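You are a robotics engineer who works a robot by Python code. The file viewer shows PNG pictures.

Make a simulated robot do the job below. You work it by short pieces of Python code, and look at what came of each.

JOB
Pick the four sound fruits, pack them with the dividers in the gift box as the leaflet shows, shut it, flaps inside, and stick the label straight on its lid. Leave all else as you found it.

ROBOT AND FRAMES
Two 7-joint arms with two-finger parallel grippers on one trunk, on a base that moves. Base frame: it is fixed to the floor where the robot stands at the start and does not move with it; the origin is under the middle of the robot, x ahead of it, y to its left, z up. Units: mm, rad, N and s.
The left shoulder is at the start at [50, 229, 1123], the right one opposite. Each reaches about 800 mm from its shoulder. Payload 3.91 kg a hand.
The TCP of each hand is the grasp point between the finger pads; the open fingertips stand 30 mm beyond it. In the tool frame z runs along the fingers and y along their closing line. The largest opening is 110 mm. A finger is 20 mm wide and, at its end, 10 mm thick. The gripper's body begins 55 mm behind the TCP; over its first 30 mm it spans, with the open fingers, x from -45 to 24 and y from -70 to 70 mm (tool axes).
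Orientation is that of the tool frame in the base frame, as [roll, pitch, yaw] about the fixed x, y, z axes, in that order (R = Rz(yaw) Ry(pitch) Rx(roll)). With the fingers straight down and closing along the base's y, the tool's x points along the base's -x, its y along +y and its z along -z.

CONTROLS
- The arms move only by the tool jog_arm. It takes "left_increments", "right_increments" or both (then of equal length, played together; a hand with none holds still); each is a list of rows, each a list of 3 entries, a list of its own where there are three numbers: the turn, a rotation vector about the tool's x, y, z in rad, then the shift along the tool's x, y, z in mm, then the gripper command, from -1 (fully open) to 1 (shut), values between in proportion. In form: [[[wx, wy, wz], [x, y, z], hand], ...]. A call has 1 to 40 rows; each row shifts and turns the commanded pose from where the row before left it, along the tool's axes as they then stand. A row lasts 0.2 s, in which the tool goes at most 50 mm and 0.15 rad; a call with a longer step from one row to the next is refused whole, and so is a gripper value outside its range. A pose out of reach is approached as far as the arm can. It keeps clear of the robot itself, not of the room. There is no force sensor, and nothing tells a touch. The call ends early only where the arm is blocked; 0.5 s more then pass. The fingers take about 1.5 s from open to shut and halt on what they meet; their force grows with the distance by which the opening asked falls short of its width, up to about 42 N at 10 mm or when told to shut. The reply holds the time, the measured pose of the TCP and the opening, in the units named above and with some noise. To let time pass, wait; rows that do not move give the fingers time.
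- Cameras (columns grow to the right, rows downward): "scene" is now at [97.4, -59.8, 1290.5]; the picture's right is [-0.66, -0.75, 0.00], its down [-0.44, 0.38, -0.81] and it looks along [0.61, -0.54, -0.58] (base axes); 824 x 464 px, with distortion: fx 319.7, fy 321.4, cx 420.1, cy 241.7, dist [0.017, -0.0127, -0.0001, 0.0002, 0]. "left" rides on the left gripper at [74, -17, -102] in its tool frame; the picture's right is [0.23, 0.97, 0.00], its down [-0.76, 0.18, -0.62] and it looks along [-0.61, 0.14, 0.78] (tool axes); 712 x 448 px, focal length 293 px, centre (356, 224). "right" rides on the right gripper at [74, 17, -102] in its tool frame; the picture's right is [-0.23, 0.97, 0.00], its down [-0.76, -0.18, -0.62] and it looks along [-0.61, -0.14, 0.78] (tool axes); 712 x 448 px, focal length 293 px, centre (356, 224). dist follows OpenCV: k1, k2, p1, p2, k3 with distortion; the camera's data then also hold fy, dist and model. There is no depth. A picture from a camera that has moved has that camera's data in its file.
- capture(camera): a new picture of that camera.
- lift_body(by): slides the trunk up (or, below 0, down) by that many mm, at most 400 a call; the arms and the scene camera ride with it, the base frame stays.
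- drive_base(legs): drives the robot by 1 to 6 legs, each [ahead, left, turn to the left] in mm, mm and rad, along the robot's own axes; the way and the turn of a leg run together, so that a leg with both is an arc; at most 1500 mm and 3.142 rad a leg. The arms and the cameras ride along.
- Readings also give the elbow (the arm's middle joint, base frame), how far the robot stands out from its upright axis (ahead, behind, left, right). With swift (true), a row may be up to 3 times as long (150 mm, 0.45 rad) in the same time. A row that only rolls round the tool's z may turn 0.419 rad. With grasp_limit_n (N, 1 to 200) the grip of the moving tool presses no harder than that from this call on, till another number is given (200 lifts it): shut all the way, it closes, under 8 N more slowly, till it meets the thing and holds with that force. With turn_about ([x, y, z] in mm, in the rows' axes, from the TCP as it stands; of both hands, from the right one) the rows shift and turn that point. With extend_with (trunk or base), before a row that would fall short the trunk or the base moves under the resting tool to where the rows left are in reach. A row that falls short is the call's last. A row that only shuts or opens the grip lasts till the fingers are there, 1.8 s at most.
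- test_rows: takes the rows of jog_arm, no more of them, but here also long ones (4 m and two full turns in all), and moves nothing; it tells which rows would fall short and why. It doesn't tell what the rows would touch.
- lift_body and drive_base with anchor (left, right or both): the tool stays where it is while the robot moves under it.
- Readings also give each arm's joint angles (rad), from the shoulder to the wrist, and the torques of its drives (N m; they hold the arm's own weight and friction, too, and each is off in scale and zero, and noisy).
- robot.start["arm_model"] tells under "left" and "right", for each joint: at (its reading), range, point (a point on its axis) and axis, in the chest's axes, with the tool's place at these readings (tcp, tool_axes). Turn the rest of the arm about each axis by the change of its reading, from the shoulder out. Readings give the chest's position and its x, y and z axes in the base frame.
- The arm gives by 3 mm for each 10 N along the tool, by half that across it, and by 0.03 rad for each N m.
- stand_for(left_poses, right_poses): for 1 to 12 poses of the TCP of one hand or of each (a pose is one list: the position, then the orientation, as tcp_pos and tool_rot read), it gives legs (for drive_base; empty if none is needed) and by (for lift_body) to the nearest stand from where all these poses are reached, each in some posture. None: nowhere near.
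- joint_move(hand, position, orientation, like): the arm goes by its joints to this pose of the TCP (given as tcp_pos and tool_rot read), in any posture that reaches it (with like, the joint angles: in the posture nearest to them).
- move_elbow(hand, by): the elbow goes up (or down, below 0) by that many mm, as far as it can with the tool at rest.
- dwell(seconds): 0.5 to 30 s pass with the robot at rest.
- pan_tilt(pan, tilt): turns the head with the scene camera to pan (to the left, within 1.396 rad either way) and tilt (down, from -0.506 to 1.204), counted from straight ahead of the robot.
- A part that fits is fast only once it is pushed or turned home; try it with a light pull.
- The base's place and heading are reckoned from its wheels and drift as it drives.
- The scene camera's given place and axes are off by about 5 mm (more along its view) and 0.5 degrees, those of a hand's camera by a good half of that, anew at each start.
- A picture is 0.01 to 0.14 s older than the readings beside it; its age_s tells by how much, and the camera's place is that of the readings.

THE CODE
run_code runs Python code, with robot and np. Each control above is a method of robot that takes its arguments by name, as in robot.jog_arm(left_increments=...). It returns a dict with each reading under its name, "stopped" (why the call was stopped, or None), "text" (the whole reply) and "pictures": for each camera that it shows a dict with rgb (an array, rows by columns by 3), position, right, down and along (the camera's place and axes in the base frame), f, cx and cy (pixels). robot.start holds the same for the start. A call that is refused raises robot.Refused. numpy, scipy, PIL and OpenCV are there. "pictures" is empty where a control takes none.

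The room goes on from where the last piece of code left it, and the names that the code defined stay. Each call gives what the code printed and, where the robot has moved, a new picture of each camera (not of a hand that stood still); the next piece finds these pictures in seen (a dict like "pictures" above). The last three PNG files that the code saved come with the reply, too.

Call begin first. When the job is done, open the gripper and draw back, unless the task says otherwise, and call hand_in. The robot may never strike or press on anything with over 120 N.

Request:
begin()

```text
The code runs in /workdir/runs/start0.
t: 0.0
left_tcp_pos: [443.3, -46.0, 964.6]
left_tool_rot: [3.141, -0.001, 3.14]
left_grip_width: 109.8
left_joint angles: [1.606, 0.108, -1.518, 1.463, -1.541, 1.63, -1.785]
left_joint torques: [13.41, -0.42, 5.6, 0.43, 0.35, 0.14, 0.28]
left_elbow: [360.2, 243.4, 1136.2]
right_tcp_pos: [285.8, -352.2, 1056.9]
right_tool_rot: [-3.141, -0.001, -3.142]
right_grip_width: 110.1
right_joint angles: [0.824, 1.477, -0.298, 2.271, -1.264, 2.011, -2.32]
right_joint torques: [5.21, 6.09, 5.26, -0.8, 0.05, 0.12, 0.01]
right_elbow: [86.1, -535.1, 1113.5]
trunk travel left (down, up): [-343.0, 160.0]
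robot x, y, heading: [1.2, -1.0, -0.002]
stands out: [488.0, 295.0, 297.0, 603.0]
chest position: [0.9, 0.4, 1123.2]
chest axes: [[1.0, 0.0, 0.0], [0.0, 1.0, 0.0], [0.0, 0.0, 1.0]]
head pan, tilt: [-0.721, 0.621]
at 0 s; pictures: scene, right, left
```

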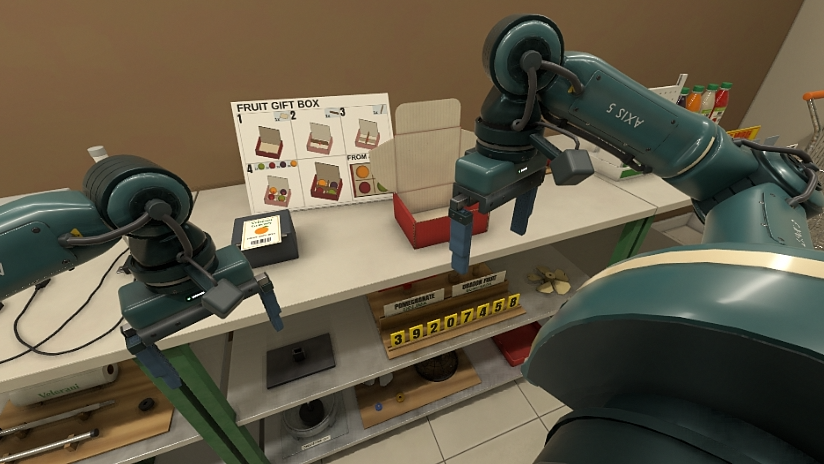

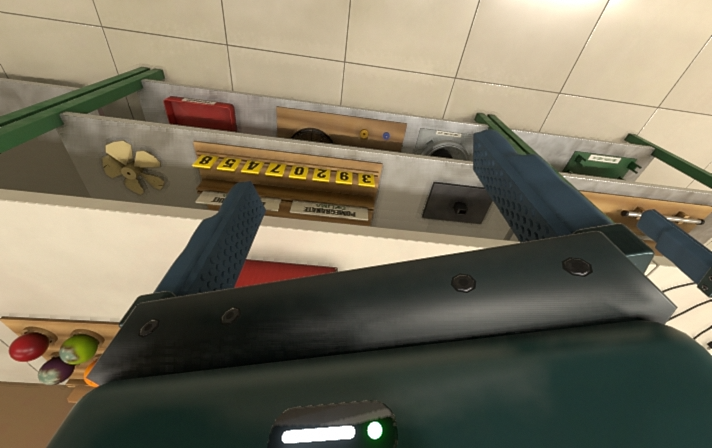

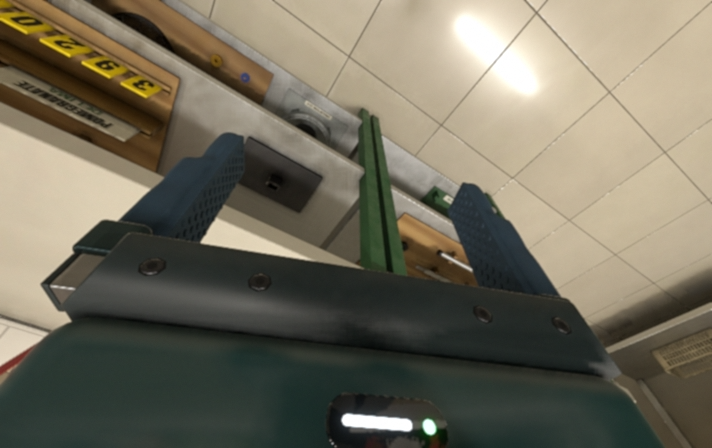

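```python
import json, pprint
from PIL import Image
s=robot.start
print(s.keys())
for k,v in s.items():
    if k not in('pictures','text'): print(k, v)
for c,p in s['pictures'].items():
    print(c,{k:v for k,v in p.items() if k!='rgb'})
im=Image.fromarray(s['pictures']['scene']['rgb'])
im.crop((200,70,520,290)).resize((1280,880),Image.LANCZOS).save('a.png')
```

```text
dict_keys(['stopped', 'text', 't', 'left_tcp_pos', 'left_tool_rot', 'left_grip_width', 'left_joint angles', 'left_joint torques', 'left_elbow', 'right_tcp_pos', 'right_tool_rot', 'right_grip_width', 'right_joint angles', 'right_joint torques', 'right_elbow', 'trunk travel left (down, up)', 'robot x, y, heading', 'stands out', 'chest position', 'chest axes', 'head pan, tilt', 'pictures', 'arm_model'])
stopped None
t 0.0
left_tcp_pos [443.3, -46.0, 964.6]
left_tool_rot [3.141, -0.001, 3.14]
left_grip_width 109.8
left_joint angles [1.606, 0.108, -1.518, 1.463, -1.541, 1.63, -1.785]
left_joint torques [13.41, -0.42, 5.6, 0.43, 0.35, 0.14, 0.28]
left_elbow [360.2, 243.4, 1136.2]
right_tcp_pos [285.8, -352.2, 1056.9]
right_tool_rot [-3.141, -0.001, -3.142]
right_grip_width 110.1
right_joint angles [0.824, 1.477, -0.298, 2.271, -1.264, 2.011, -2.32]
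right_joint torques [5.21, 6.09, 5.26, -0.8, 0.05, 0.12, 0.01]
right_elbow [86.1, -535.1, 1113.5]
trunk travel left (down, up) [-343.0, 160.0]
robot x, y, heading [1.2, -1.0, -0.002]
stands out [488.0, 295.0, 297.0, 603.0]
chest position [0.9, 0.4, 1123.2]
chest axes [[1.0, 0.0, 0.0], [0.0, 1.0, 0.0], [0.0, 0.0, 1.0]]
head pan, tilt [-0.721, 0.621]
arm_model {'left': {'at': [1.60605, 0.10751, -1.51896, 1.46206, -1.54182, 1.62979, -1.78512], 'range': [[-1.15192, 2.96706], [-0.40143, 2.56563], [-2.56563, 2.56563], [0.03491, 2.51327], [-2.86234, 2.86234], [-2.00713, 2.00713], [-3.00197, 3.00197]], 'point': [[50.0, 164.6, 0.0], [50.0, 229.0, 0.0], [142.4, 239.0, 3.3], [360.1, 242.4, 12.0], [400.1, 153.1, 18.2], [443.4, -45.9, 30.3], [443.4, -45.9, -24.7]], 'axis': [[0.0, -1.0, 0.0], [-0.0353, 0.0, 0.9994], [-0.9936, -0.1073, -0.0351], [0.0408, -0.0515, -0.9978], [-0.2125, 0.9754, -0.059], [0.9771, 0.2129, 0.0], [0.0, 0.0001, 1.0]], 'slides': [False, False, False, False, False, False, False], 'tcp': [443.4, -45.9, -159.7], 'tool_axes': [[-1.0, -0.0003, 0.0], [-0.0003, 1.0, -0.0001], [0.0, -0.0001, -1.0]]}, 'right': {'at': [0.82327, 1.47602, -0.29845, 2.2712, -1.26292, 2.00992, -2.31972], 'range': [[-1.15192, 2.96706], [-0.40143, 2.56563], [-2.56563, 2.56563], [0.03491, 2.51327], [-2.86234, 2.86234], [-2.00713, 2.00713], [-3.00197, 3.00197]], 'point': [[50.0, -164.6, 0.0], [50.0, -229.0, 0.0], [56.5, -321.6, -6.0], [88.8, -537.1, -9.9], [160.2, -488.3, 36.4], [285.9, -353.0, 123.1], [285.9, -353.0, 68.1]], 'axis': [[0.0, -1.0, 0.0], [-0.6799, 0.0, -0.7333], [0.0694, -0.9955, -0.0644], [-0.4979, -0.0905, 0.8625], [0.6162, 0.6629, 0.4252], [-0.7324, 0.6809, -0.0001], [0.0001, 0.0, -1.0]], 'slides': [False, False, False, False, False, False, False], 'tcp': [285.9, -353.0, -66.9],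 'tool_axes': [[-1.0, 0.0001, -0.0001], [0.0001, 1.0, 0.0], [0.0001, 0.0, -1.0]]}}
scene {'position': array([  97.4,  -59.8, 1290.5]), 'right': array([-0.6594, -0.7518,  0.    ]), 'down': array([-0.438 ,  0.3842, -0.8127]), 'along': array([ 0.6109, -0.5359, -0.5827]), 'f': 319.7, 'cx': 420.1, 'cy': 241.7, 'fy': 321.4, 'dist': array([ 0.017 , -0.0127, -0.0001,  0.0002,  0.    ]), 'model': 'radial', 'age_s': 0.031}
right {'position': array([ 213.8, -336.7, 1159. ]), 'right': array([0.2262, 0.974 , 0.0015]), 'down': array([ 0.7614, -0.1779,  0.6234]), 'along': array([ 0.6075, -0.1398, -0.7819]), 'f': 292.6, 'cx': 356.0, 'cy': 224.0, 'age_s': 0.02}
left {'position': array([ 370.9,  -63.4, 1066.8]), 'right': array([-2.265e-01,  9.740e-01,  3.000e-04]), 'down': array([0.7621, 0.1769, 0.6228]), 'along': array([ 0.6066,  0.1413, -0.7824]), 'f': 292.6, 'cx': 356.0, 'cy': 224.0, 'age_s': 0.051}
at 0 s; pictures: a.png
```

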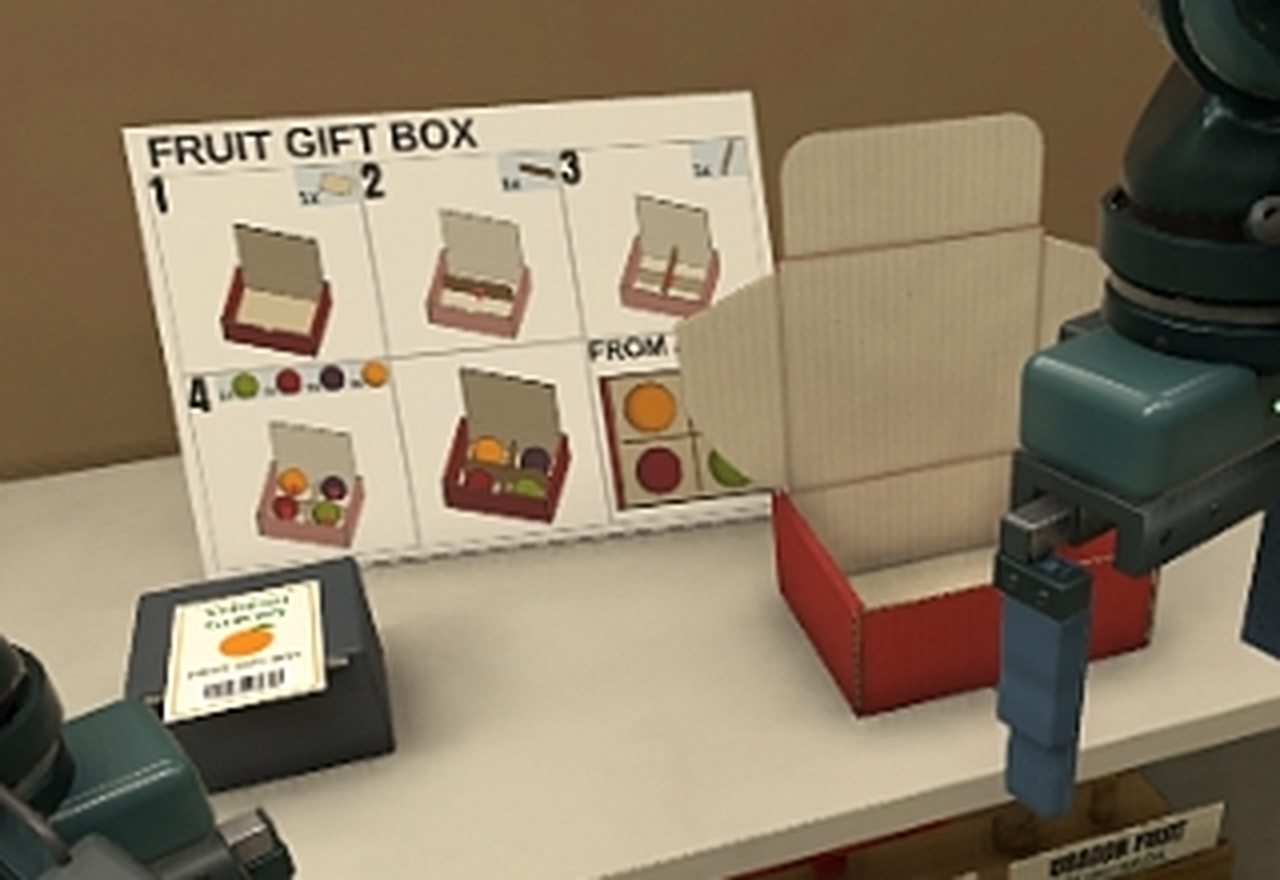

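```python
import cv2
from scipy.spatial.transform import Rotation as Rot
np.set_printoptions(precision=3,suppress=True,linewidth=160)
def ray(p,u,v):
    if 'dist' in p:
        K=np.array([[p['f'],0,p['cx']],[0,p['fy'],p['cy']],[0,0,1]])
        x,y=cv2.undistortPoints(np.array([[[u,v]]],float),K,np.array(p['dist'],float))[0,0]
    else:
        x,y=(u-p['cx'])/p['f'],(v-p['cy'])/p['f']
    d=x*np.array(p['right'])+y*np.array(p['down'])+np.array(p['along'])
    return np.array(p['position'],float),d/np.linalg.norm(d)
def onz(p,u,v,z):
    o,d=ray(p,u,v); return o+d*(z-o[2])/d[2]
def onplane(p,u,v,pt,n):
    o,d=ray(p,u,v); n=np.array(n,float); return o+d*((np.array(pt)-o)@n)/(d@n)
def proj(p,X):
    X=np.array(X,float)-p['position']
    x,y,z=X@p['right'],X@p['down'],X@p['along']
    x,y=x/z,y/z
    if 'dist' in p:
        k1,k2,p1,p2,k3=p['dist']; r2=x*x+y*y; k=1+k1*r2+k2*r2*r2+k3*r2**3
        x,y=x*k+2*p1*x*y+p2*(r2+2*x*x), y*k+p1*(r2+2*y*y)+2*p2*x*y
        return np.array([p['cx']+p['f']*x,p['cy']+p['fy']*y])
    return np.array([p['cx']+p['f']*x,p['cy']+p['f']*y])
def tri(*obs):
    A=np.zeros((3,3));b=np.zeros(3)
    for p,u,v in obs:
        o,d=ray(p,u,v);M=np.eye(3)-np.outer(d,d);A+=M;b+=M@o
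    X=np.linalg.solve(A,b)
    return X,[round(float(np.linalg.norm(proj(p,X)-[u,v])),1) for p,u,v in obs]
def cap(c):
    r=robot.capture(camera=c); global last; last=r
    return r['pictures'][c]
def crop(p,box,name,s=4,grid=True):
    from PIL import ImageDraw
    im=Image.fromarray(p['rgb']).crop(box)
    im=im.resize((int(im.width*s),int(im.height*s)),Image.BICUBIC)
    if grid:
        d=ImageDraw.Draw(im); st=10 if s>=5 else (20 if s>=2.5 else 50)
        for u in range((box[0]//st+1)*st,box[2],st):
            x=(u+0.5-box[0])*s; d.line([x,0,x,8],fill=(0,255,255)); d.text((x-8,10),str(u),fill=(0,255,255))
            for v in range((box[1]//st+1)*st,box[3],st):
                y=(v+0.5-box[1])*s; d.ellipse([x-1,y-1,x+1,y+1],fill=(0,255,255))
        for v in range((box[1]//st+1)*st,box[3],st):
            y=(v+0.5-box[1])*s; d.line([0,y,8,y],fill=(0,255,255)); d.text((10,y-5),str(v),fill=(0,255,255))
    im.save(name)
def save(p,name): Image.fromarray(p['rgb']).save(name)
P0=robot.start['pictures']
for z in (750,800,850,900):
    print(z,[onz(P0['scene'],*uv,z) for uv in [(0,380),(300,310),(655,207),(415,249),(488,231),(200,190)]])
r=robot.pan_tilt(pan=-1.3,tilt=0.6); a=cap('scene'); save(a,'a.png')
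r=robot.pan_tilt(pan=0.2,tilt=0.6); b=cap('scene'); save(b,'b.png')
r=robot.pan_tilt(pan=1.3,tilt=0.6); c=cap('scene'); save(c,'c.png')
r=robot.pan_tilt(pan=-0.7,tilt=0.6)
print(r['text'])
```

```text
750 [array([846.431, 307.224, 750.   ]), array([ 645.185, -183.445,  750.   ]), array([  289.67 , -1288.299,   750.   ]), array([ 647.171, -522.997,  750.   ]), array([ 569.689, -748.673,  750.   ]), array([1449.912, -158.094,  750.   ])]
800 [array([777.141, 273.272, 800.   ]), array([ 594.512, -172.007,  800.   ]), array([  271.884, -1174.655,   800.   ]), array([ 596.314, -480.148,  800.   ]), array([ 525.999, -684.948,  800.   ]), array([1324.795, -149.001,  800.   ])]
850 [array([707.85, 239.32, 850.  ]), array([ 543.838, -160.569,  850.   ]), array([  254.098, -1061.01 ,   850.   ]), array([ 545.456, -437.299,  850.   ]), array([ 482.309, -621.222,  850.   ]), array([1199.679, -139.908,  850.   ])]
900 [array([638.56 , 205.368, 900.   ]), array([ 493.164, -149.131,  900.   ]), array([ 236.311, -947.365,  900.   ]), array([ 494.598, -394.45 ,  900.   ]), array([ 438.619, -557.497,  900.   ]), array([1074.562, -130.816,  900.   ])]
t: 7.5
left_tcp_pos: [443.3, -46.0, 964.6]
left_tool_rot: [3.141, -0.001, 3.14]
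left_grip_width: 109.8
left_joint angles: [1.606, 0.108, -1.518, 1.463, -1.541, 1.63, -1.785]
left_joint torques: [13.33, -0.42, 5.66, 0.52, 0.35, 0.17, 0.3]
left_elbow: [360.2, 243.4, 1136.2]
right_tcp_pos: [285.8, -352.2, 1056.9]
right_tool_rot: [-3.141, -0.001, -3.142]
right_grip_width: 110.1
right_joint angles: [0.824, 1.477, -0.298, 2.271, -1.264, 2.011, -2.32]
right_joint torques: [5.06, 6.1, 5.26, -1.04, 0.03, 0.12, 0.03]
right_elbow: [86.1, -535.1, 1113.5]
trunk travel left (down, up): [-343.0, 160.0]
robot x, y, heading: [1.2, -1.0, -0.002]
stands out: [488.0, 295.0, 297.0, 603.0]
chest position: [0.9, 0.4, 1123.2]
chest axes: [[1.0, 0.0, 0.0], [0.0, 1.0, 0.0], [0.0, 0.0, 1.0]]
head pan, tilt: [-0.7, 0.602]
at 7 s; pictures: scene, a.png, b.png, c.png
```

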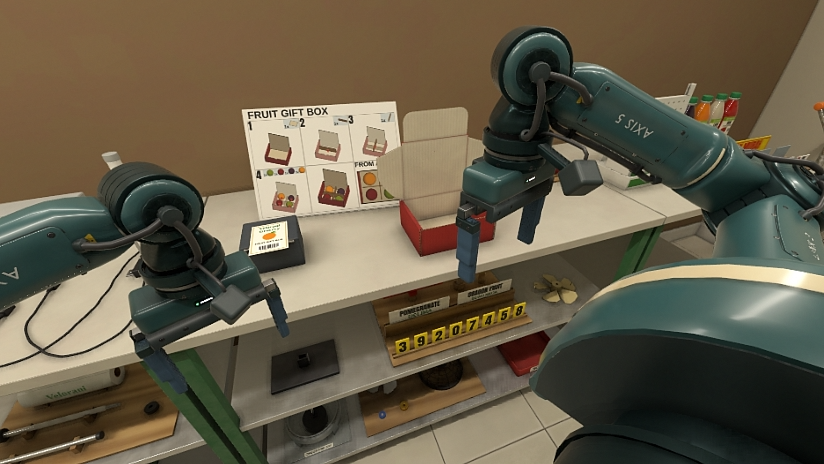

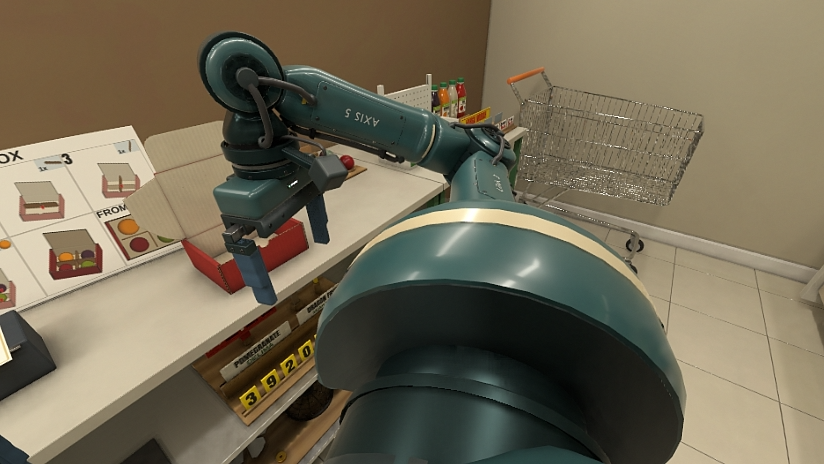

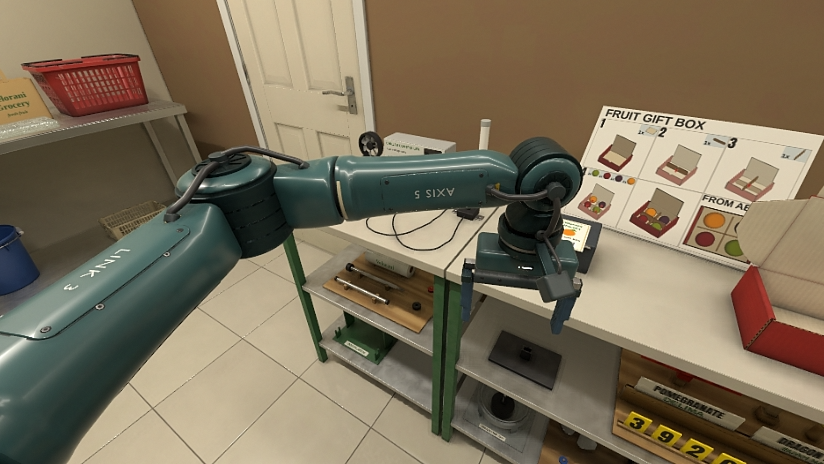

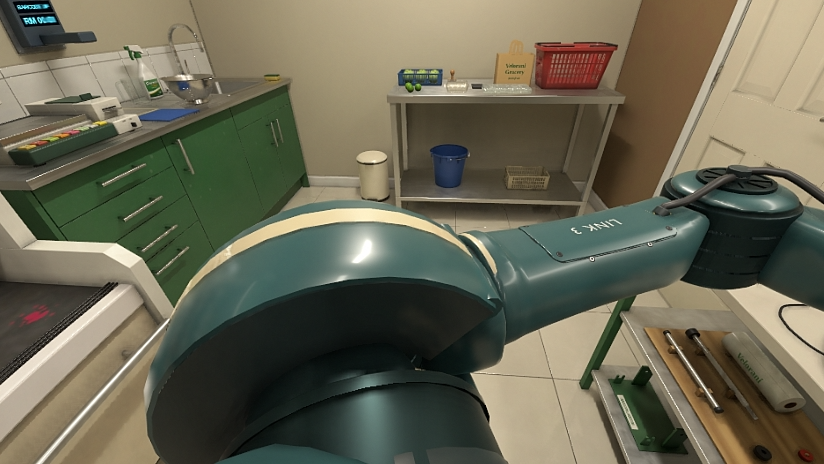

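```python
print(tri((P0['scene'],415,249),(P0['right'],337,267)))
crop(P0['right'],(200,220,380,320),'a.png',6)
crop(P0['right'],(0,290,160,410),'b.png',7)
S=dict(robot.start)
def upd(r):
    global S
    for k,v in r.items():
        if k!='pictures': S[k]=v
    return r
def Rm(rpy): return Rot.from_euler('xyz',rpy).as_matrix()
def rpy(R): return Rot.from_matrix(R).as_euler('xyz')
def pose(h): return np.array(S[h+'_tcp_pos'],float),Rm(S[h+'_tool_rot'])
G={'left':-1.0,'right':-1.0}
def gcmd(w): return float(np.clip(1-2*w/110,-1,1))
def mkrows(p,R,p1,R1,g,step=40,rstep=0.13,n=None):
    rv=Rot.from_matrix(R.T@R1).as_rotvec()
    if n is None: n=int(max(1,np.ceil(np.linalg.norm(p1-p)/step),np.ceil(np.linalg.norm(rv)/rstep)))
    rows=[];Rc=R.copy()
    for i in range(n):
        rows.append([list(map(float,rv/n)),list(map(float,Rc.T@(p1-p)/n)),float(g)])
        Rc=Rc@Rot.from_rotvec(rv/n).as_matrix()
    return rows
def st(h=None):
    for k in (['left','right'] if h is None else [h]):
        print(k,np.array(S[k+'_tcp_pos']),np.array(S[k+'_tool_rot']),'w',S[k+'_grip_width'],'q',np.array(S[k+'_joint angles']),'el',np.array(S[k+'_elbow']))
    print('t',S['t'],'base',S['robot x, y, heading'],'chest',S['chest position'],'stopped',S['stopped'])
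r=upd(robot.capture(camera='scene'));print(r.keys())
```

```text
(array([ 550.653, -444.992,  836.935]), [2.5, 3.6])
dict_keys(['stopped', 'text', 'taken', 'pictures'])
at 7 s; pictures: a.png, b.png
```

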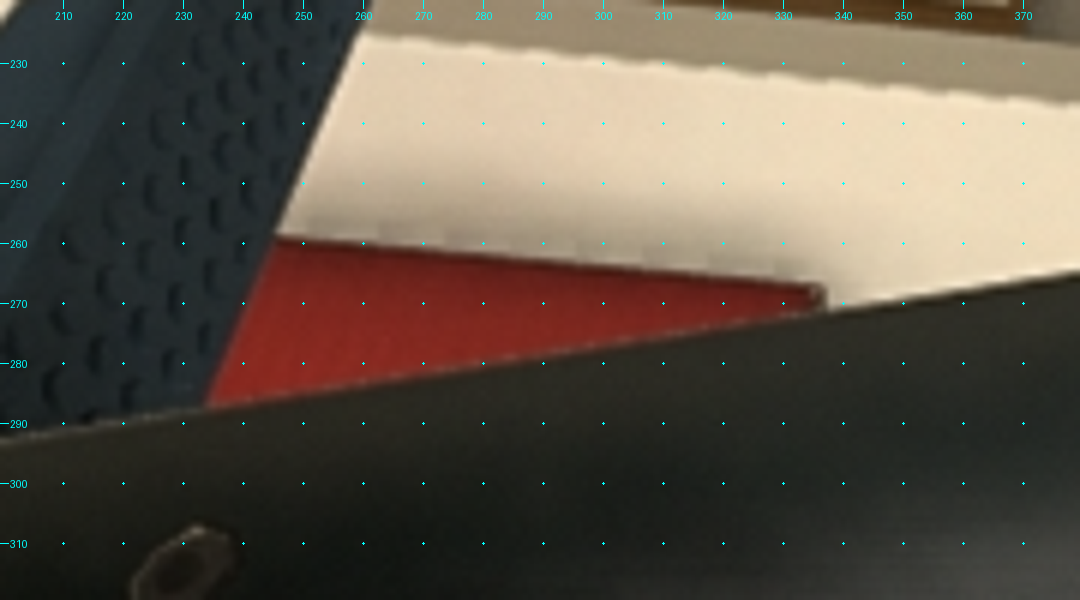

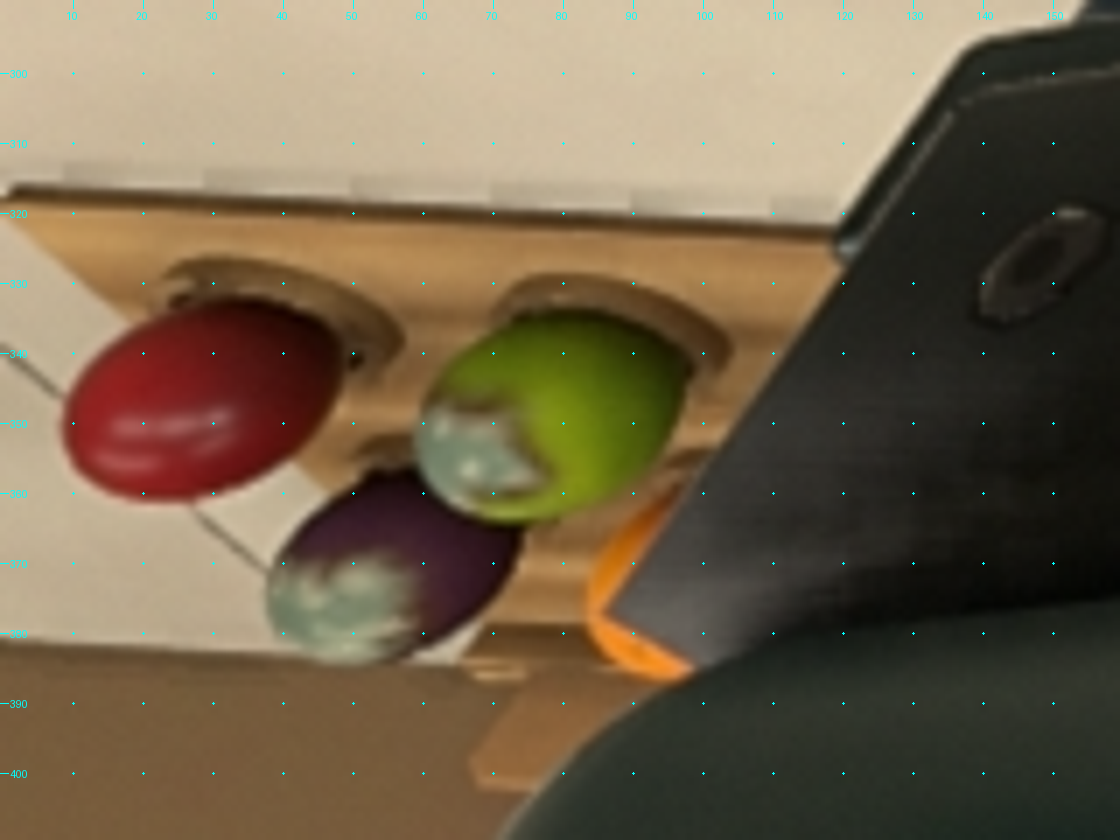

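```python
def jog(h,rows,**kw):
    r=None
    for i in range(0,len(rows),40):
        r=upd(robot.jog_arm(**{h+'_increments':rows[i:i+40]},**kw))
        if r['stopped']: print('STOPPED',r['stopped']); break
    G[h]=rows[-1][2]
    return r
def move(h,p1=None,R1=None,g=None,step=40,rstep=0.13,n=None,**kw):
    p,R=pose(h)
    p1=p if p1 is None else np.array(p1,float); R1=R if R1 is None else R1
    g=G[h] if g is None else g
    r=jog(h,mkrows(p,R,p1,R1,g,step,rstep,n),**kw)
    p2,R2=pose(h)
    e=np.linalg.norm(p2-p1); er=np.linalg.norm(Rot.from_matrix(R2.T@R1).as_rotvec())
    if e>3 or er>0.03: print('move err',h,p2-p1,round(er,3))
    return r
def Rz(a): return Rot.from_euler('z',a).as_matrix()
def Ry(a): return Rot.from_euler('y',a).as_matrix()
def Rx(a): return Rot.from_euler('x',a).as_matrix()
D0=np.diag([-1.,1,-1])
r=upd(robot.lift_body(by=140)); st()
r=move('left',[300,330,1190],D0); st(); print(r['text'])
```

```text
left [ 442.4  -46.3 1103.9] [ 3.141 -0.001  3.14 ] w 109.8 q [ 1.613  0.106 -1.52   1.461 -1.536  1.63  -1.785] el [ 359.3  242.4 1274.5]
right [ 285.2 -353.3 1196.7] [-3.141 -0.001 -3.142] w 110.1 q [ 0.888  1.482 -0.36   2.269 -1.255  2.009 -2.32 ] el [  88.4 -536.8 1252.5]
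t 9.9 base [1.2, -1.0, -0.002] chest [0.7, -0.7, 1261.4] stopped None
left [ 298.5  330.2 1188.3] [-3.14   0.001  3.138] w 109.8 q [ 1.714  1.456 -1.262  2.276 -1.253  1.897 -2.267] el [ 103.1  534.2 1272.1]
right [ 285.2 -353.4 1196.6] [-3.141 -0.001 -3.142] w 110.1 q [ 0.876  1.482 -0.349  2.269 -1.257  2.007 -2.321] el [  88.2 -537.5 1253.8]
t 12.6 base [1.2, -1.0, -0.002] chest [-0.1, -1.0, 1261.7] stopped None
t: 12.6
left_tcp_pos: [298.5, 330.2, 1188.3]
left_tool_rot: [-3.14, 0.001, 3.138]
left_grip_width: 109.8
left_joint angles: [1.714, 1.456, -1.262, 2.276, -1.253, 1.897, -2.267]
left_joint torques: [5.54, -1.3, 4.27, -0.52, 0.44, 0.23, 0.33]
left_elbow: [103.1, 534.2, 1272.1]
right_tcp_pos: [285.2, -353.4, 1196.6]
right_tool_rot: [-3.141, -0.001, -3.142]
right_grip_width: 110.1
right_joint angles: [0.876, 1.482, -0.349, 2.269, -1.257, 2.007, -2.321]
right_joint torques: [5.5, 5.47, 5.01, -0.83, -0.02, 0.18, 0.03]
right_elbow: [88.2, -537.5, 1253.8]
left joints allow a turn about the tool's z of: [0.698, -5.236]
trunk travel left (down, up): [-483.0, 20.0]
robot x, y, heading: [1.2, -1.0, -0.002]
stands out: [346.0, 295.0, 599.0, 603.0]
chest position: [-0.1, -1.0, 1261.7]
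chest axes: [[1.0, -0.0001, -0.0001], [0.0001, 1.0, 0.0], [0.0001, 0.0, 1.0]]
head pan, tilt: [-0.7, 0.602]
at 13 s; pictures: scene, right, left
```

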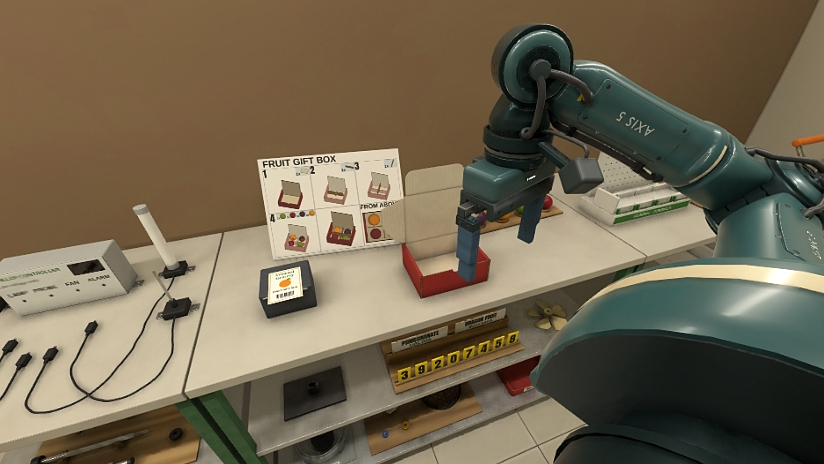

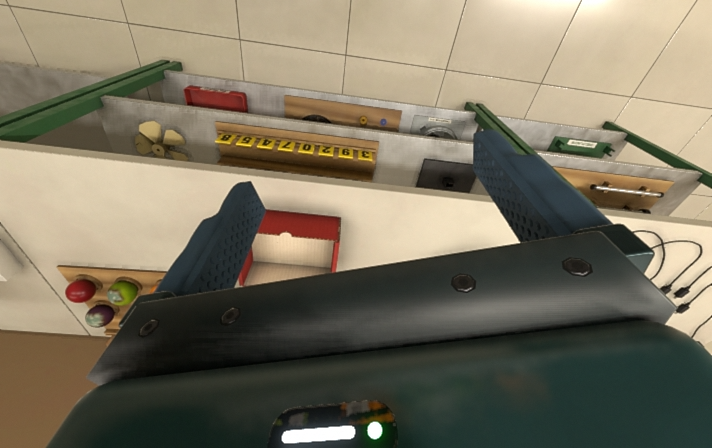

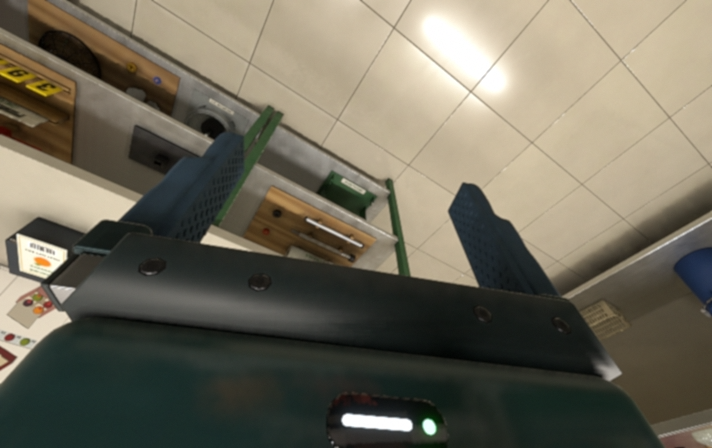

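```python
r=upd(robot.drive_base(legs=[[0,0,-0.311],[100,-500,0]])); st()
r=upd(robot.pan_tilt(pan=0,tilt=0.75))
a=cap('scene'); crop(a,(212,90,612,350),'a.png',3.2)
```

```text
left [ 335.2 -286.1 1188.7] [-3.141  0.     2.829] w 109.8 q [ 1.714  1.452 -1.262  2.276 -1.253  1.899 -2.262] el [ 214.7  -31.4 1276.4]
right [ 111.5 -932.1 1196.9] [3.141 0.001 2.83 ] w 110.1 q [ 0.876  1.482 -0.349  2.269 -1.257  2.007 -2.321] el [ -131.3 -1044.3  1255.7]
t 18.5 base [-51.3, -510.6, -0.311] chest [-51.7, -509.0, 1262.3] stopped None
at 20 s; pictures: scene, right, left, a.png
```

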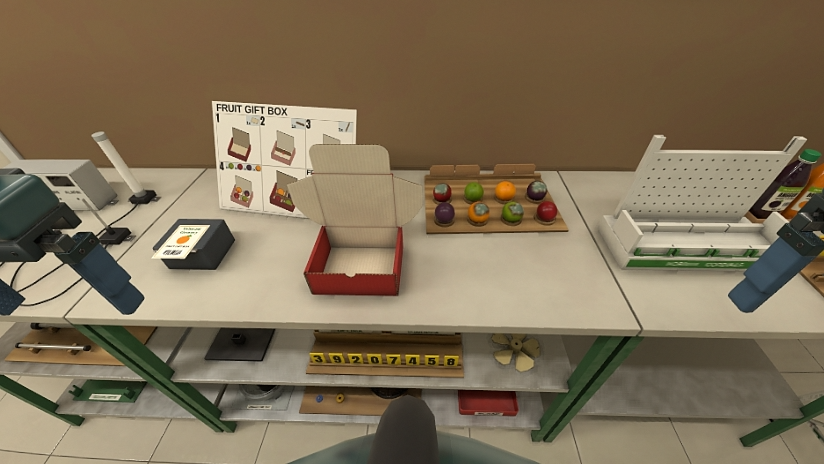

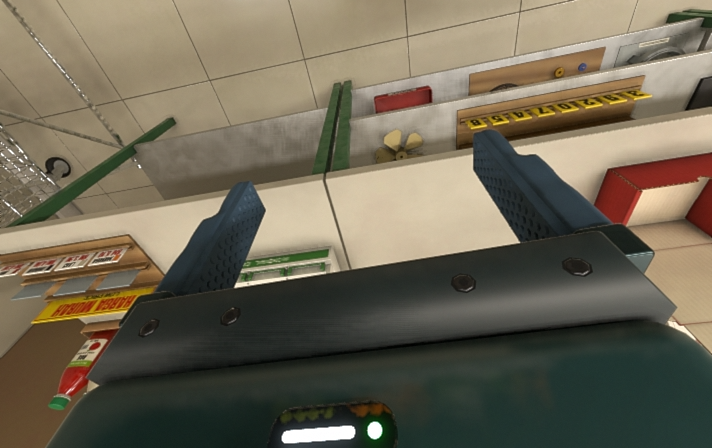

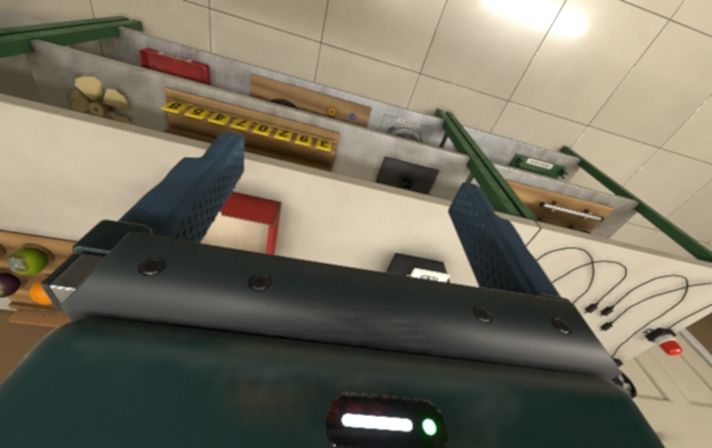

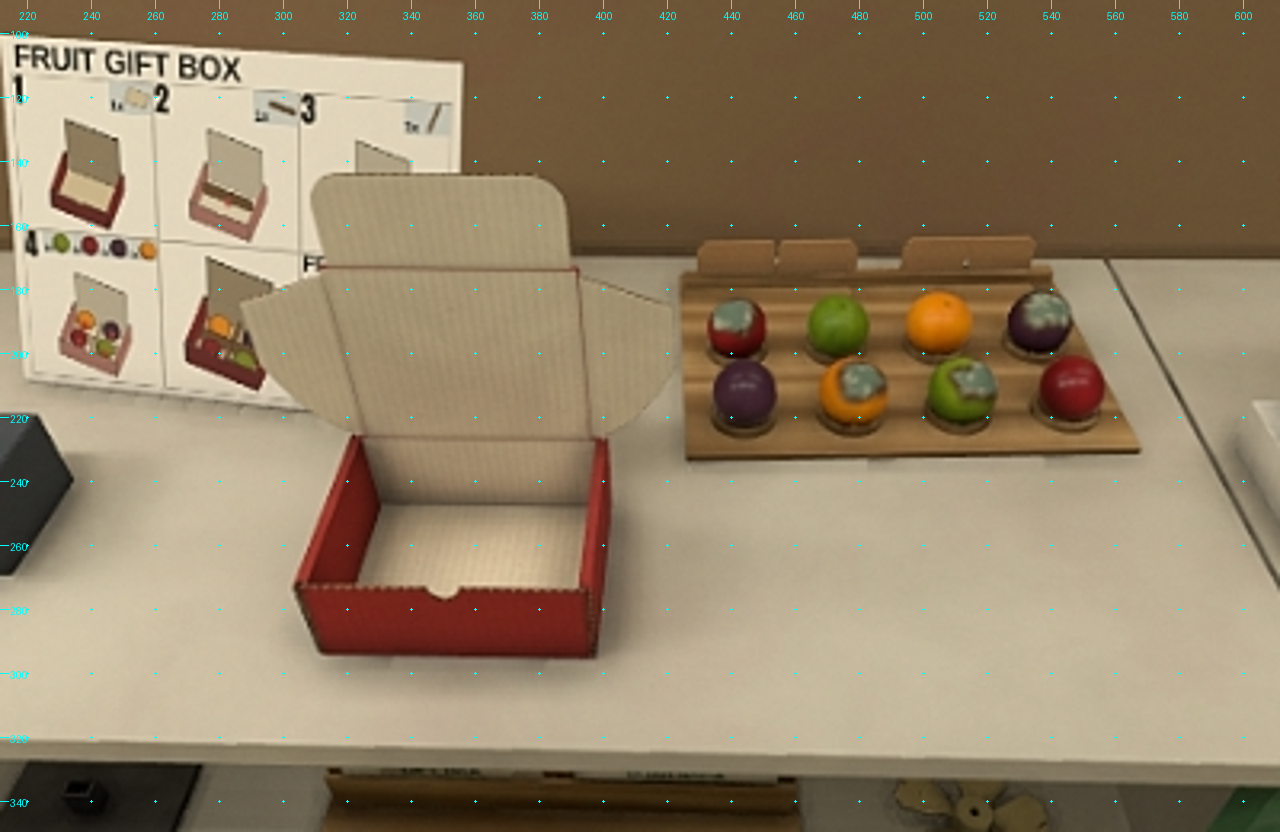

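```python
TH=-0.311; TO=np.array([-51.3,-510.6,0]); RT=Rz(TH)
def toT(p): return RT.T@(np.array(p,float)-TO)
def frT(p): return RT@np.array(p,float)+TO
def picT(p):
    q=dict(p); q['position']=toT(p['position'])
    for k in('right','down','along'): q[k]=RT.T@np.array(p[k],float)
    return q
def cap(c):
    r=robot.capture(camera=c)
    return picT(r['pictures'][c])
def pose(h): return toT(S[h+'_tcp_pos']),RT.T@Rm(S[h+'_tool_rot'])
def st(h=None):
    for k in (['left','right'] if h is None else [h]):
        p,R=pose(k)
        print(k,p.round(1),'z',R[:,2].round(3),'y',R[:,1].round(3),'w',S[k+'_grip_width'],'q',np.array(S[k+'_joint angles']).round(2),'el',toT(S[k+'_elbow']).round(0))
    b=S['robot x, y, heading']
    print('t',S['t'],'base',toT([b[0],b[1],0])[:2].round(1),round(b[2]-TH,3),'chest',toT(S['chest position']).round(0),'stopped',S['stopped'])
A1=picT(a)
p0=picT(P0['scene'])
print(tri((A1,311,294),(p0,415,249),(picT(P0['right']),337,267)))
Z=840
for n,uv in dict(edgeL=(220,321),edgeR=(600,329),boxFL=(311,294),boxFR=(398,295),trayFL=(426,233),trayFR=(567,231),wall=(580,170),leafL=(220,208),leafR=(300,217)).items(): print(n,onz(A1,*uv,Z))
r=upd(robot.pan_tilt(pan=0,tilt=1.2)); b=cap('scene'); save(b,'b.png')
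r=upd(robot.pan_tilt(pan=0,tilt=0.75)); st(); print(S['stands out'])
```

```text
(array([560.244, 246.409, 834.491]), [2.7, 1.3, 5.4])
edgeL [494.123 419.551 840.   ]
edgeR [ 473.114 -365.887  840.   ]
boxFL [563.366 247.374 840.   ]
boxFR [559.825  51.316 840.   ]
trayFL [769.346 -15.068 840.   ]
trayFR [ 776.394 -401.462  840.   ]
wall [1096.126 -554.222  840.   ]
leafL [882.505 595.544 840.   ]
leafR [839.594 347.12  840.   ]
left [ 299.6  332.1 1188.6] z [-0.    -0.001 -1.   ] y [ 0.002  1.    -0.001] w 109.8 q [ 1.71  1.45 -1.26  2.28 -1.25  1.9  -2.26] el [ 107.  538. 1276.]
right [ 284.3 -351.2 1196.8] z [ 0.001  0.001 -1.   ] y [0.001 1.    0.001] w 110.1 q [ 0.88  1.48 -0.35  2.27 -1.26  2.01 -2.32] el [  87. -533. 1256.]
t 22.6 base [ 0.1 -0.1] 0.0 chest [  -0.    2. 1262.] stopped None
[347.0, 295.0, 598.0, 603.0]
at 23 s; pictures: scene, b.png
```

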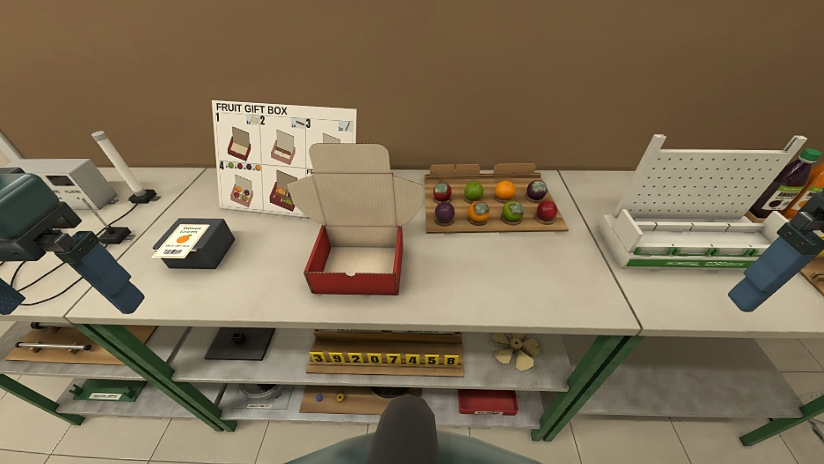

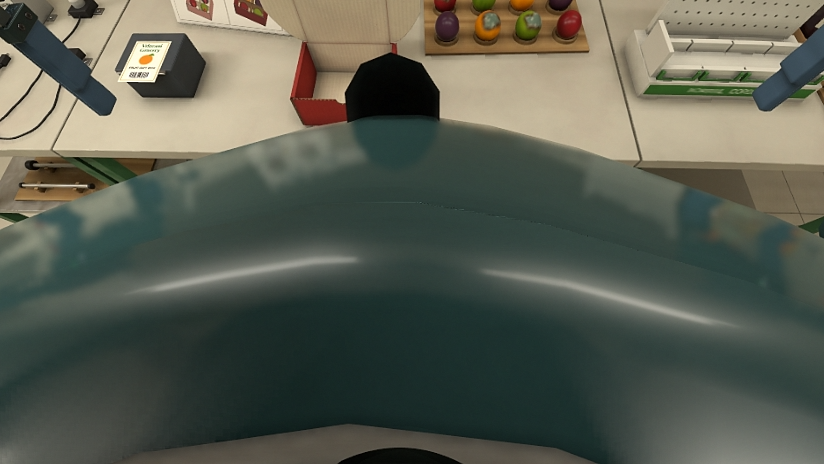

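```python
for n,uv,z in [('railL',(424,175),850),('railR',(540,173),850),('div1L',(430,166),900),('div1R',(479,166),900),('div2L',(494,165),900),('div2R',(535,164),900),('plum',(444,212),880),('lime',(473,191),880),('orange',(505,189),880),('apple',(546,210),880)]:
    print(n,onz(A1,*uv,z))
r=move('left',[220,350,1190],D0); r=move('right',[220,-350,1190],D0); st(); print(S['stands out'])
```

```text
railL [1050.075  -12.769  850.   ]
railR [1060.734 -403.632  850.   ]
div1L [1021.168  -31.069  900.   ]
div1R [1020.477 -186.548  900.   ]
div2L [1026.415 -235.116  900.   ]
div2R [1031.802 -366.882  900.   ]
plum [810.292 -64.514 880.   ]
lime [ 910.945 -156.305  880.   ]
orange [ 920.989 -253.1    880.   ]
apple [ 818.117 -345.491  880.   ]
left [ 219.   349.4 1188.8] z [ 0.001 -0.002 -1.   ] y [ 0.001  1.    -0.002] w 109.8 q [ 1.75  1.73 -1.17  2.48 -1.12  1.94 -2.32] el [  18.  543. 1267.]
right [ 220.5 -348.7 1190. ] z [ 0.003  0.001 -1.   ] y [0.001 1.    0.001] w 110.1 q [ 0.93  1.94 -0.5   2.46 -1.07  1.68 -2.48] el [ -26. -517. 1339.]
t 24.4 base [ 0.1 -0.1] 0.0 chest [  -1.    3. 1262.] stopped None
[295.0, 295.0, 603.0, 594.0]
at 24 s; pictures: scene, right, left
```

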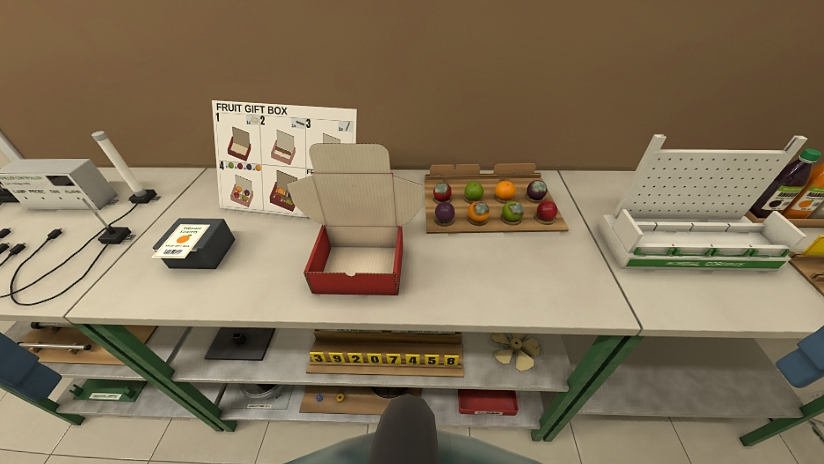

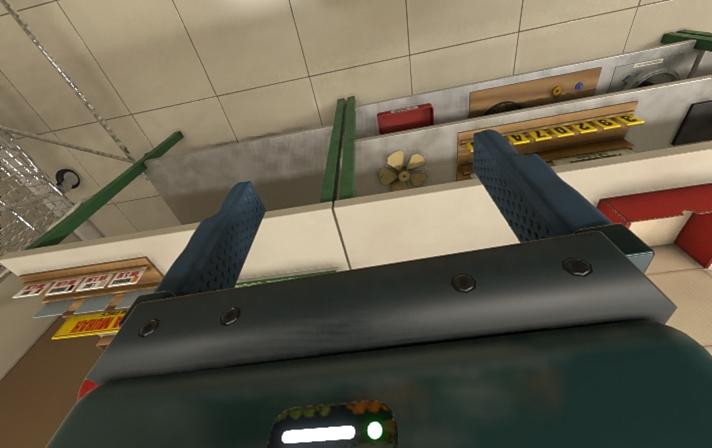

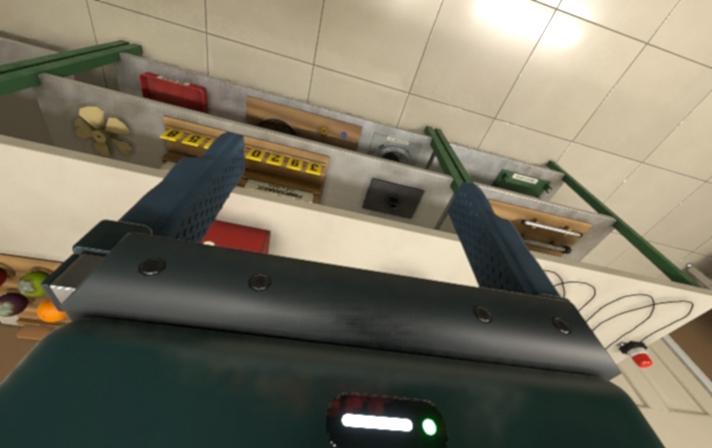

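```python
A2=cap('scene')
for n,uv,z in [('legR',(541,441),0),('legL',(228,432),0)]:
    print(n,onz(A2,*uv,z))
def tool(yaw=0,pitch=0,roll=0):
    # pitch>0: fingers lean forward (along yaw); roll about tool z
    return Rz(yaw)@Ry(-pitch)@D0@Rz(roll)
r=move('right',[330,-350,1150],tool(0.6,-0.45)); st()
```

```text
legR [ 500.622 -468.294    0.   ]
legL [534.954 763.107   0.   ]
left [ 218.7  349.2 1189. ] z [ 0.001  0.001 -1.   ] y [0.001 1.    0.001] w 109.8 q [ 1.75  1.73 -1.18  2.48 -1.12  1.93 -2.32] el [  21.  543. 1268.]
right [ 329.6 -351.7 1149.2] z [-0.362 -0.25  -0.898] y [-0.566  0.825 -0.001] w 110.1 q [-0.69  2.11  0.68  2.   -1.17  1.78 -3.01] el [ 169. -486. 1386.]
t 26.4 base [ 0.2 -0.2] 0.0 chest [  -1.    4. 1263.] stopped None
at 26 s; pictures: scene, right
```

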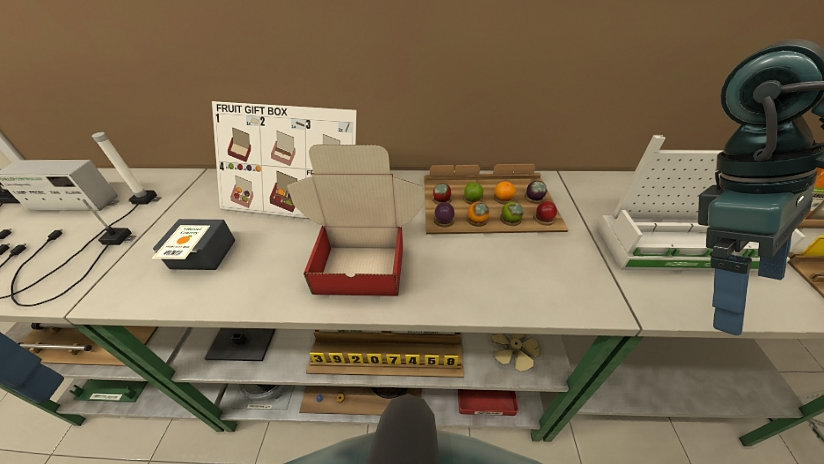

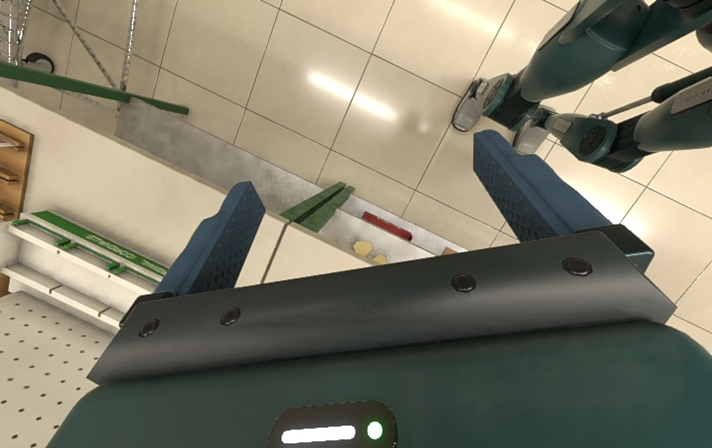

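```python
AM=robot.start['arm_model']
def fk(h,q,full=False):
    m=AM[h]; R=np.eye(3); t=np.zeros(3); pts=[]; axs=[]
    for i in range(7):
        a=np.array(m['axis'][i]); a=a/np.linalg.norm(a); p=np.array(m['point'][i])
        pts.append(R@p+t); axs.append(R@a)
        Ri=Rot.from_rotvec(a*(q[i]-m['at'][i])).as_matrix()
        t=t+R@(p-Ri@p); R=R@Ri
    tcp=R@np.array(m['tcp'])+t; Rt=R@np.array(m['tool_axes']).T
    return (tcp,Rt,np.array(pts),np.array(axs)) if full else (tcp,Rt)
def chest():
    return toT(S['chest position']), RT.T@np.array(S['chest axes']).T
def ik(h,p,R,q0,ch=None,it=80):
    c,Rc=chest() if ch is None else ch
    pt=Rc.T@(np.array(p,float)-c); Rt=Rc.T@R
    rg=np.array(AM[h]['range']); q=np.array(q0,float)
    for k in range(it):
        t,Rr,pts,axs=fk(h,q,True)
        e=np.r_[(pt-t)/300,Rot.from_matrix(Rt@Rr.T).as_rotvec()]
        if np.linalg.norm(e)<1e-4: break
        J=np.vstack([np.cross(axs,t-pts).T/300,axs.T])
        act=np.ones(7,bool)
        for _ in range(3):
            Ja=J*act
            dq=Ja.T@np.linalg.solve(Ja@Ja.T+1e-3*np.eye(6),e)
            bad=((q<=rg[:,0]+0.031)&(dq<0))|((q>=rg[:,1]-0.031)&(dq>0))
            if not (bad&act).any(): break
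            act&=~bad
        s=max(1,np.abs(dq).max()/0.3)
        q=np.clip(q+dq/s,rg[:,0]+0.03,rg[:,1]-0.03)
    t,Rr,pts,axs=fk(h,q,True)
    return q,np.linalg.norm(pt-t),np.linalg.norm(Rot.from_matrix(Rt@Rr.T).as_rotvec()),c+Rc@pts[3]
for h in('left','right'):
    c,Rc=chest(); t,R=fk(h,S[h+'_joint angles']); print(c+Rc@t,pose(h)[0])
def test(h,*poses):
    p,R=pose(h); rows=[]
    for p1,R1 in poses:
        rows+=mkrows(p,R,np.array(p1,float),R1,G[h],n=1); p,R=np.array(p1,float),R1
    r=robot.test_rows(**{h+'_increments':rows}); print(r['text']); return r
r=move('right',[300,-350,1190],D0)
r=upd(robot.drive_base(legs=[[130,0,0]])); st()
test('left',([700,480,1050],tool(-0.3,1.15)))
```

```text
[ 218.91   350.005 1188.968] [ 218.738  349.187 1189.   ]
[ 329.056 -350.721 1148.3  ] [ 329.637 -351.699 1149.2  ]
left [ 357.   349.6 1189.6] z [-0.004 -0.001 -1.   ] y [ 0.002  1.    -0.001] w 109.8 q [ 1.75  1.73 -1.18  2.48 -1.12  1.93 -2.32] el [ 152.  540. 1269.]
right [ 438.2 -348.9 1189.2] z [-0.002  0.006 -1.   ] y [0.008 1.    0.006] w 110.1 q [-0.3   1.67  0.7   2.23 -1.24  1.82 -2.39] el [ 211. -533. 1300.]
t 29.1 base [136.    1.4] 0.002 chest [ 138.    3. 1263.] stopped None
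left hand would fall short: row 1 (row 1: joint 7 at its end (1 is at the shoulder); short by 111.0 mm and 0.332 rad; another posture of the arm reaches the last pose; with extend_with the robot looks for a place from which the rows are in reach)
at 29 s; pictures: scene, right, left
```

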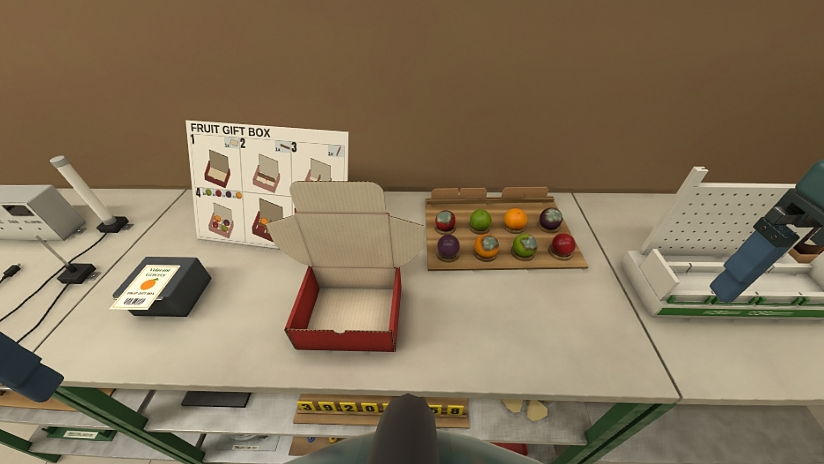

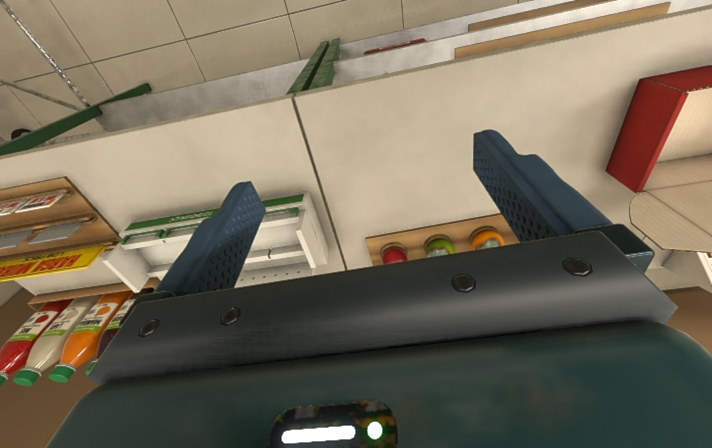

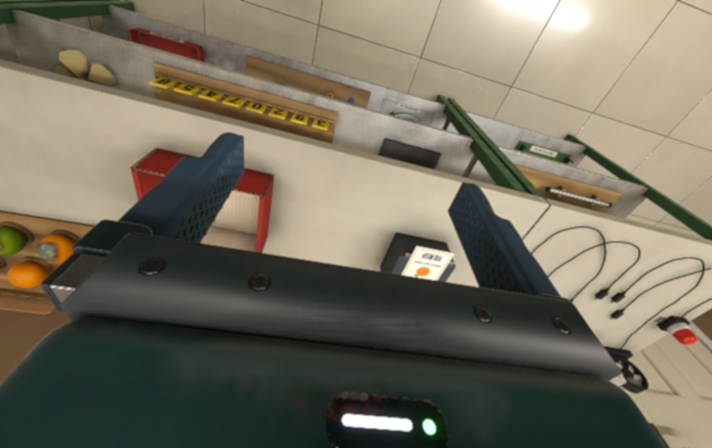

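```python
def rollby(h,a):
    n=int(np.ceil(abs(a)/0.35)); return jog(h,[[[0,0,a/n],[0,0,0],G[h]]]*n)
r=move('left',[450,400,1170],D0)
rollby('left',-np.pi); st('left')
t=test('left',([680,490,1040],tool(-0.3,1.0,np.pi)))
print(t.keys())
```

```text
move err left [-3.839  0.125 -1.   ] 0.004
left [ 448.1  398.4 1170.4] z [ 0.004  0.001 -1.   ] y [ 0.001 -1.    -0.001] w 109.8 q [ 1.46  1.59 -1.11  2.15 -1.38  1.86  0.59] el [ 197.  543. 1269.]
t 32.4 base [136.    1.4] 0.002 chest [ 135.    2. 1264.] stopped None
every row is in reach
dict_keys(['stopped', 'text', 'every row is in reach', 'pictures'])
at 32 s; pictures: scene, right, left
```

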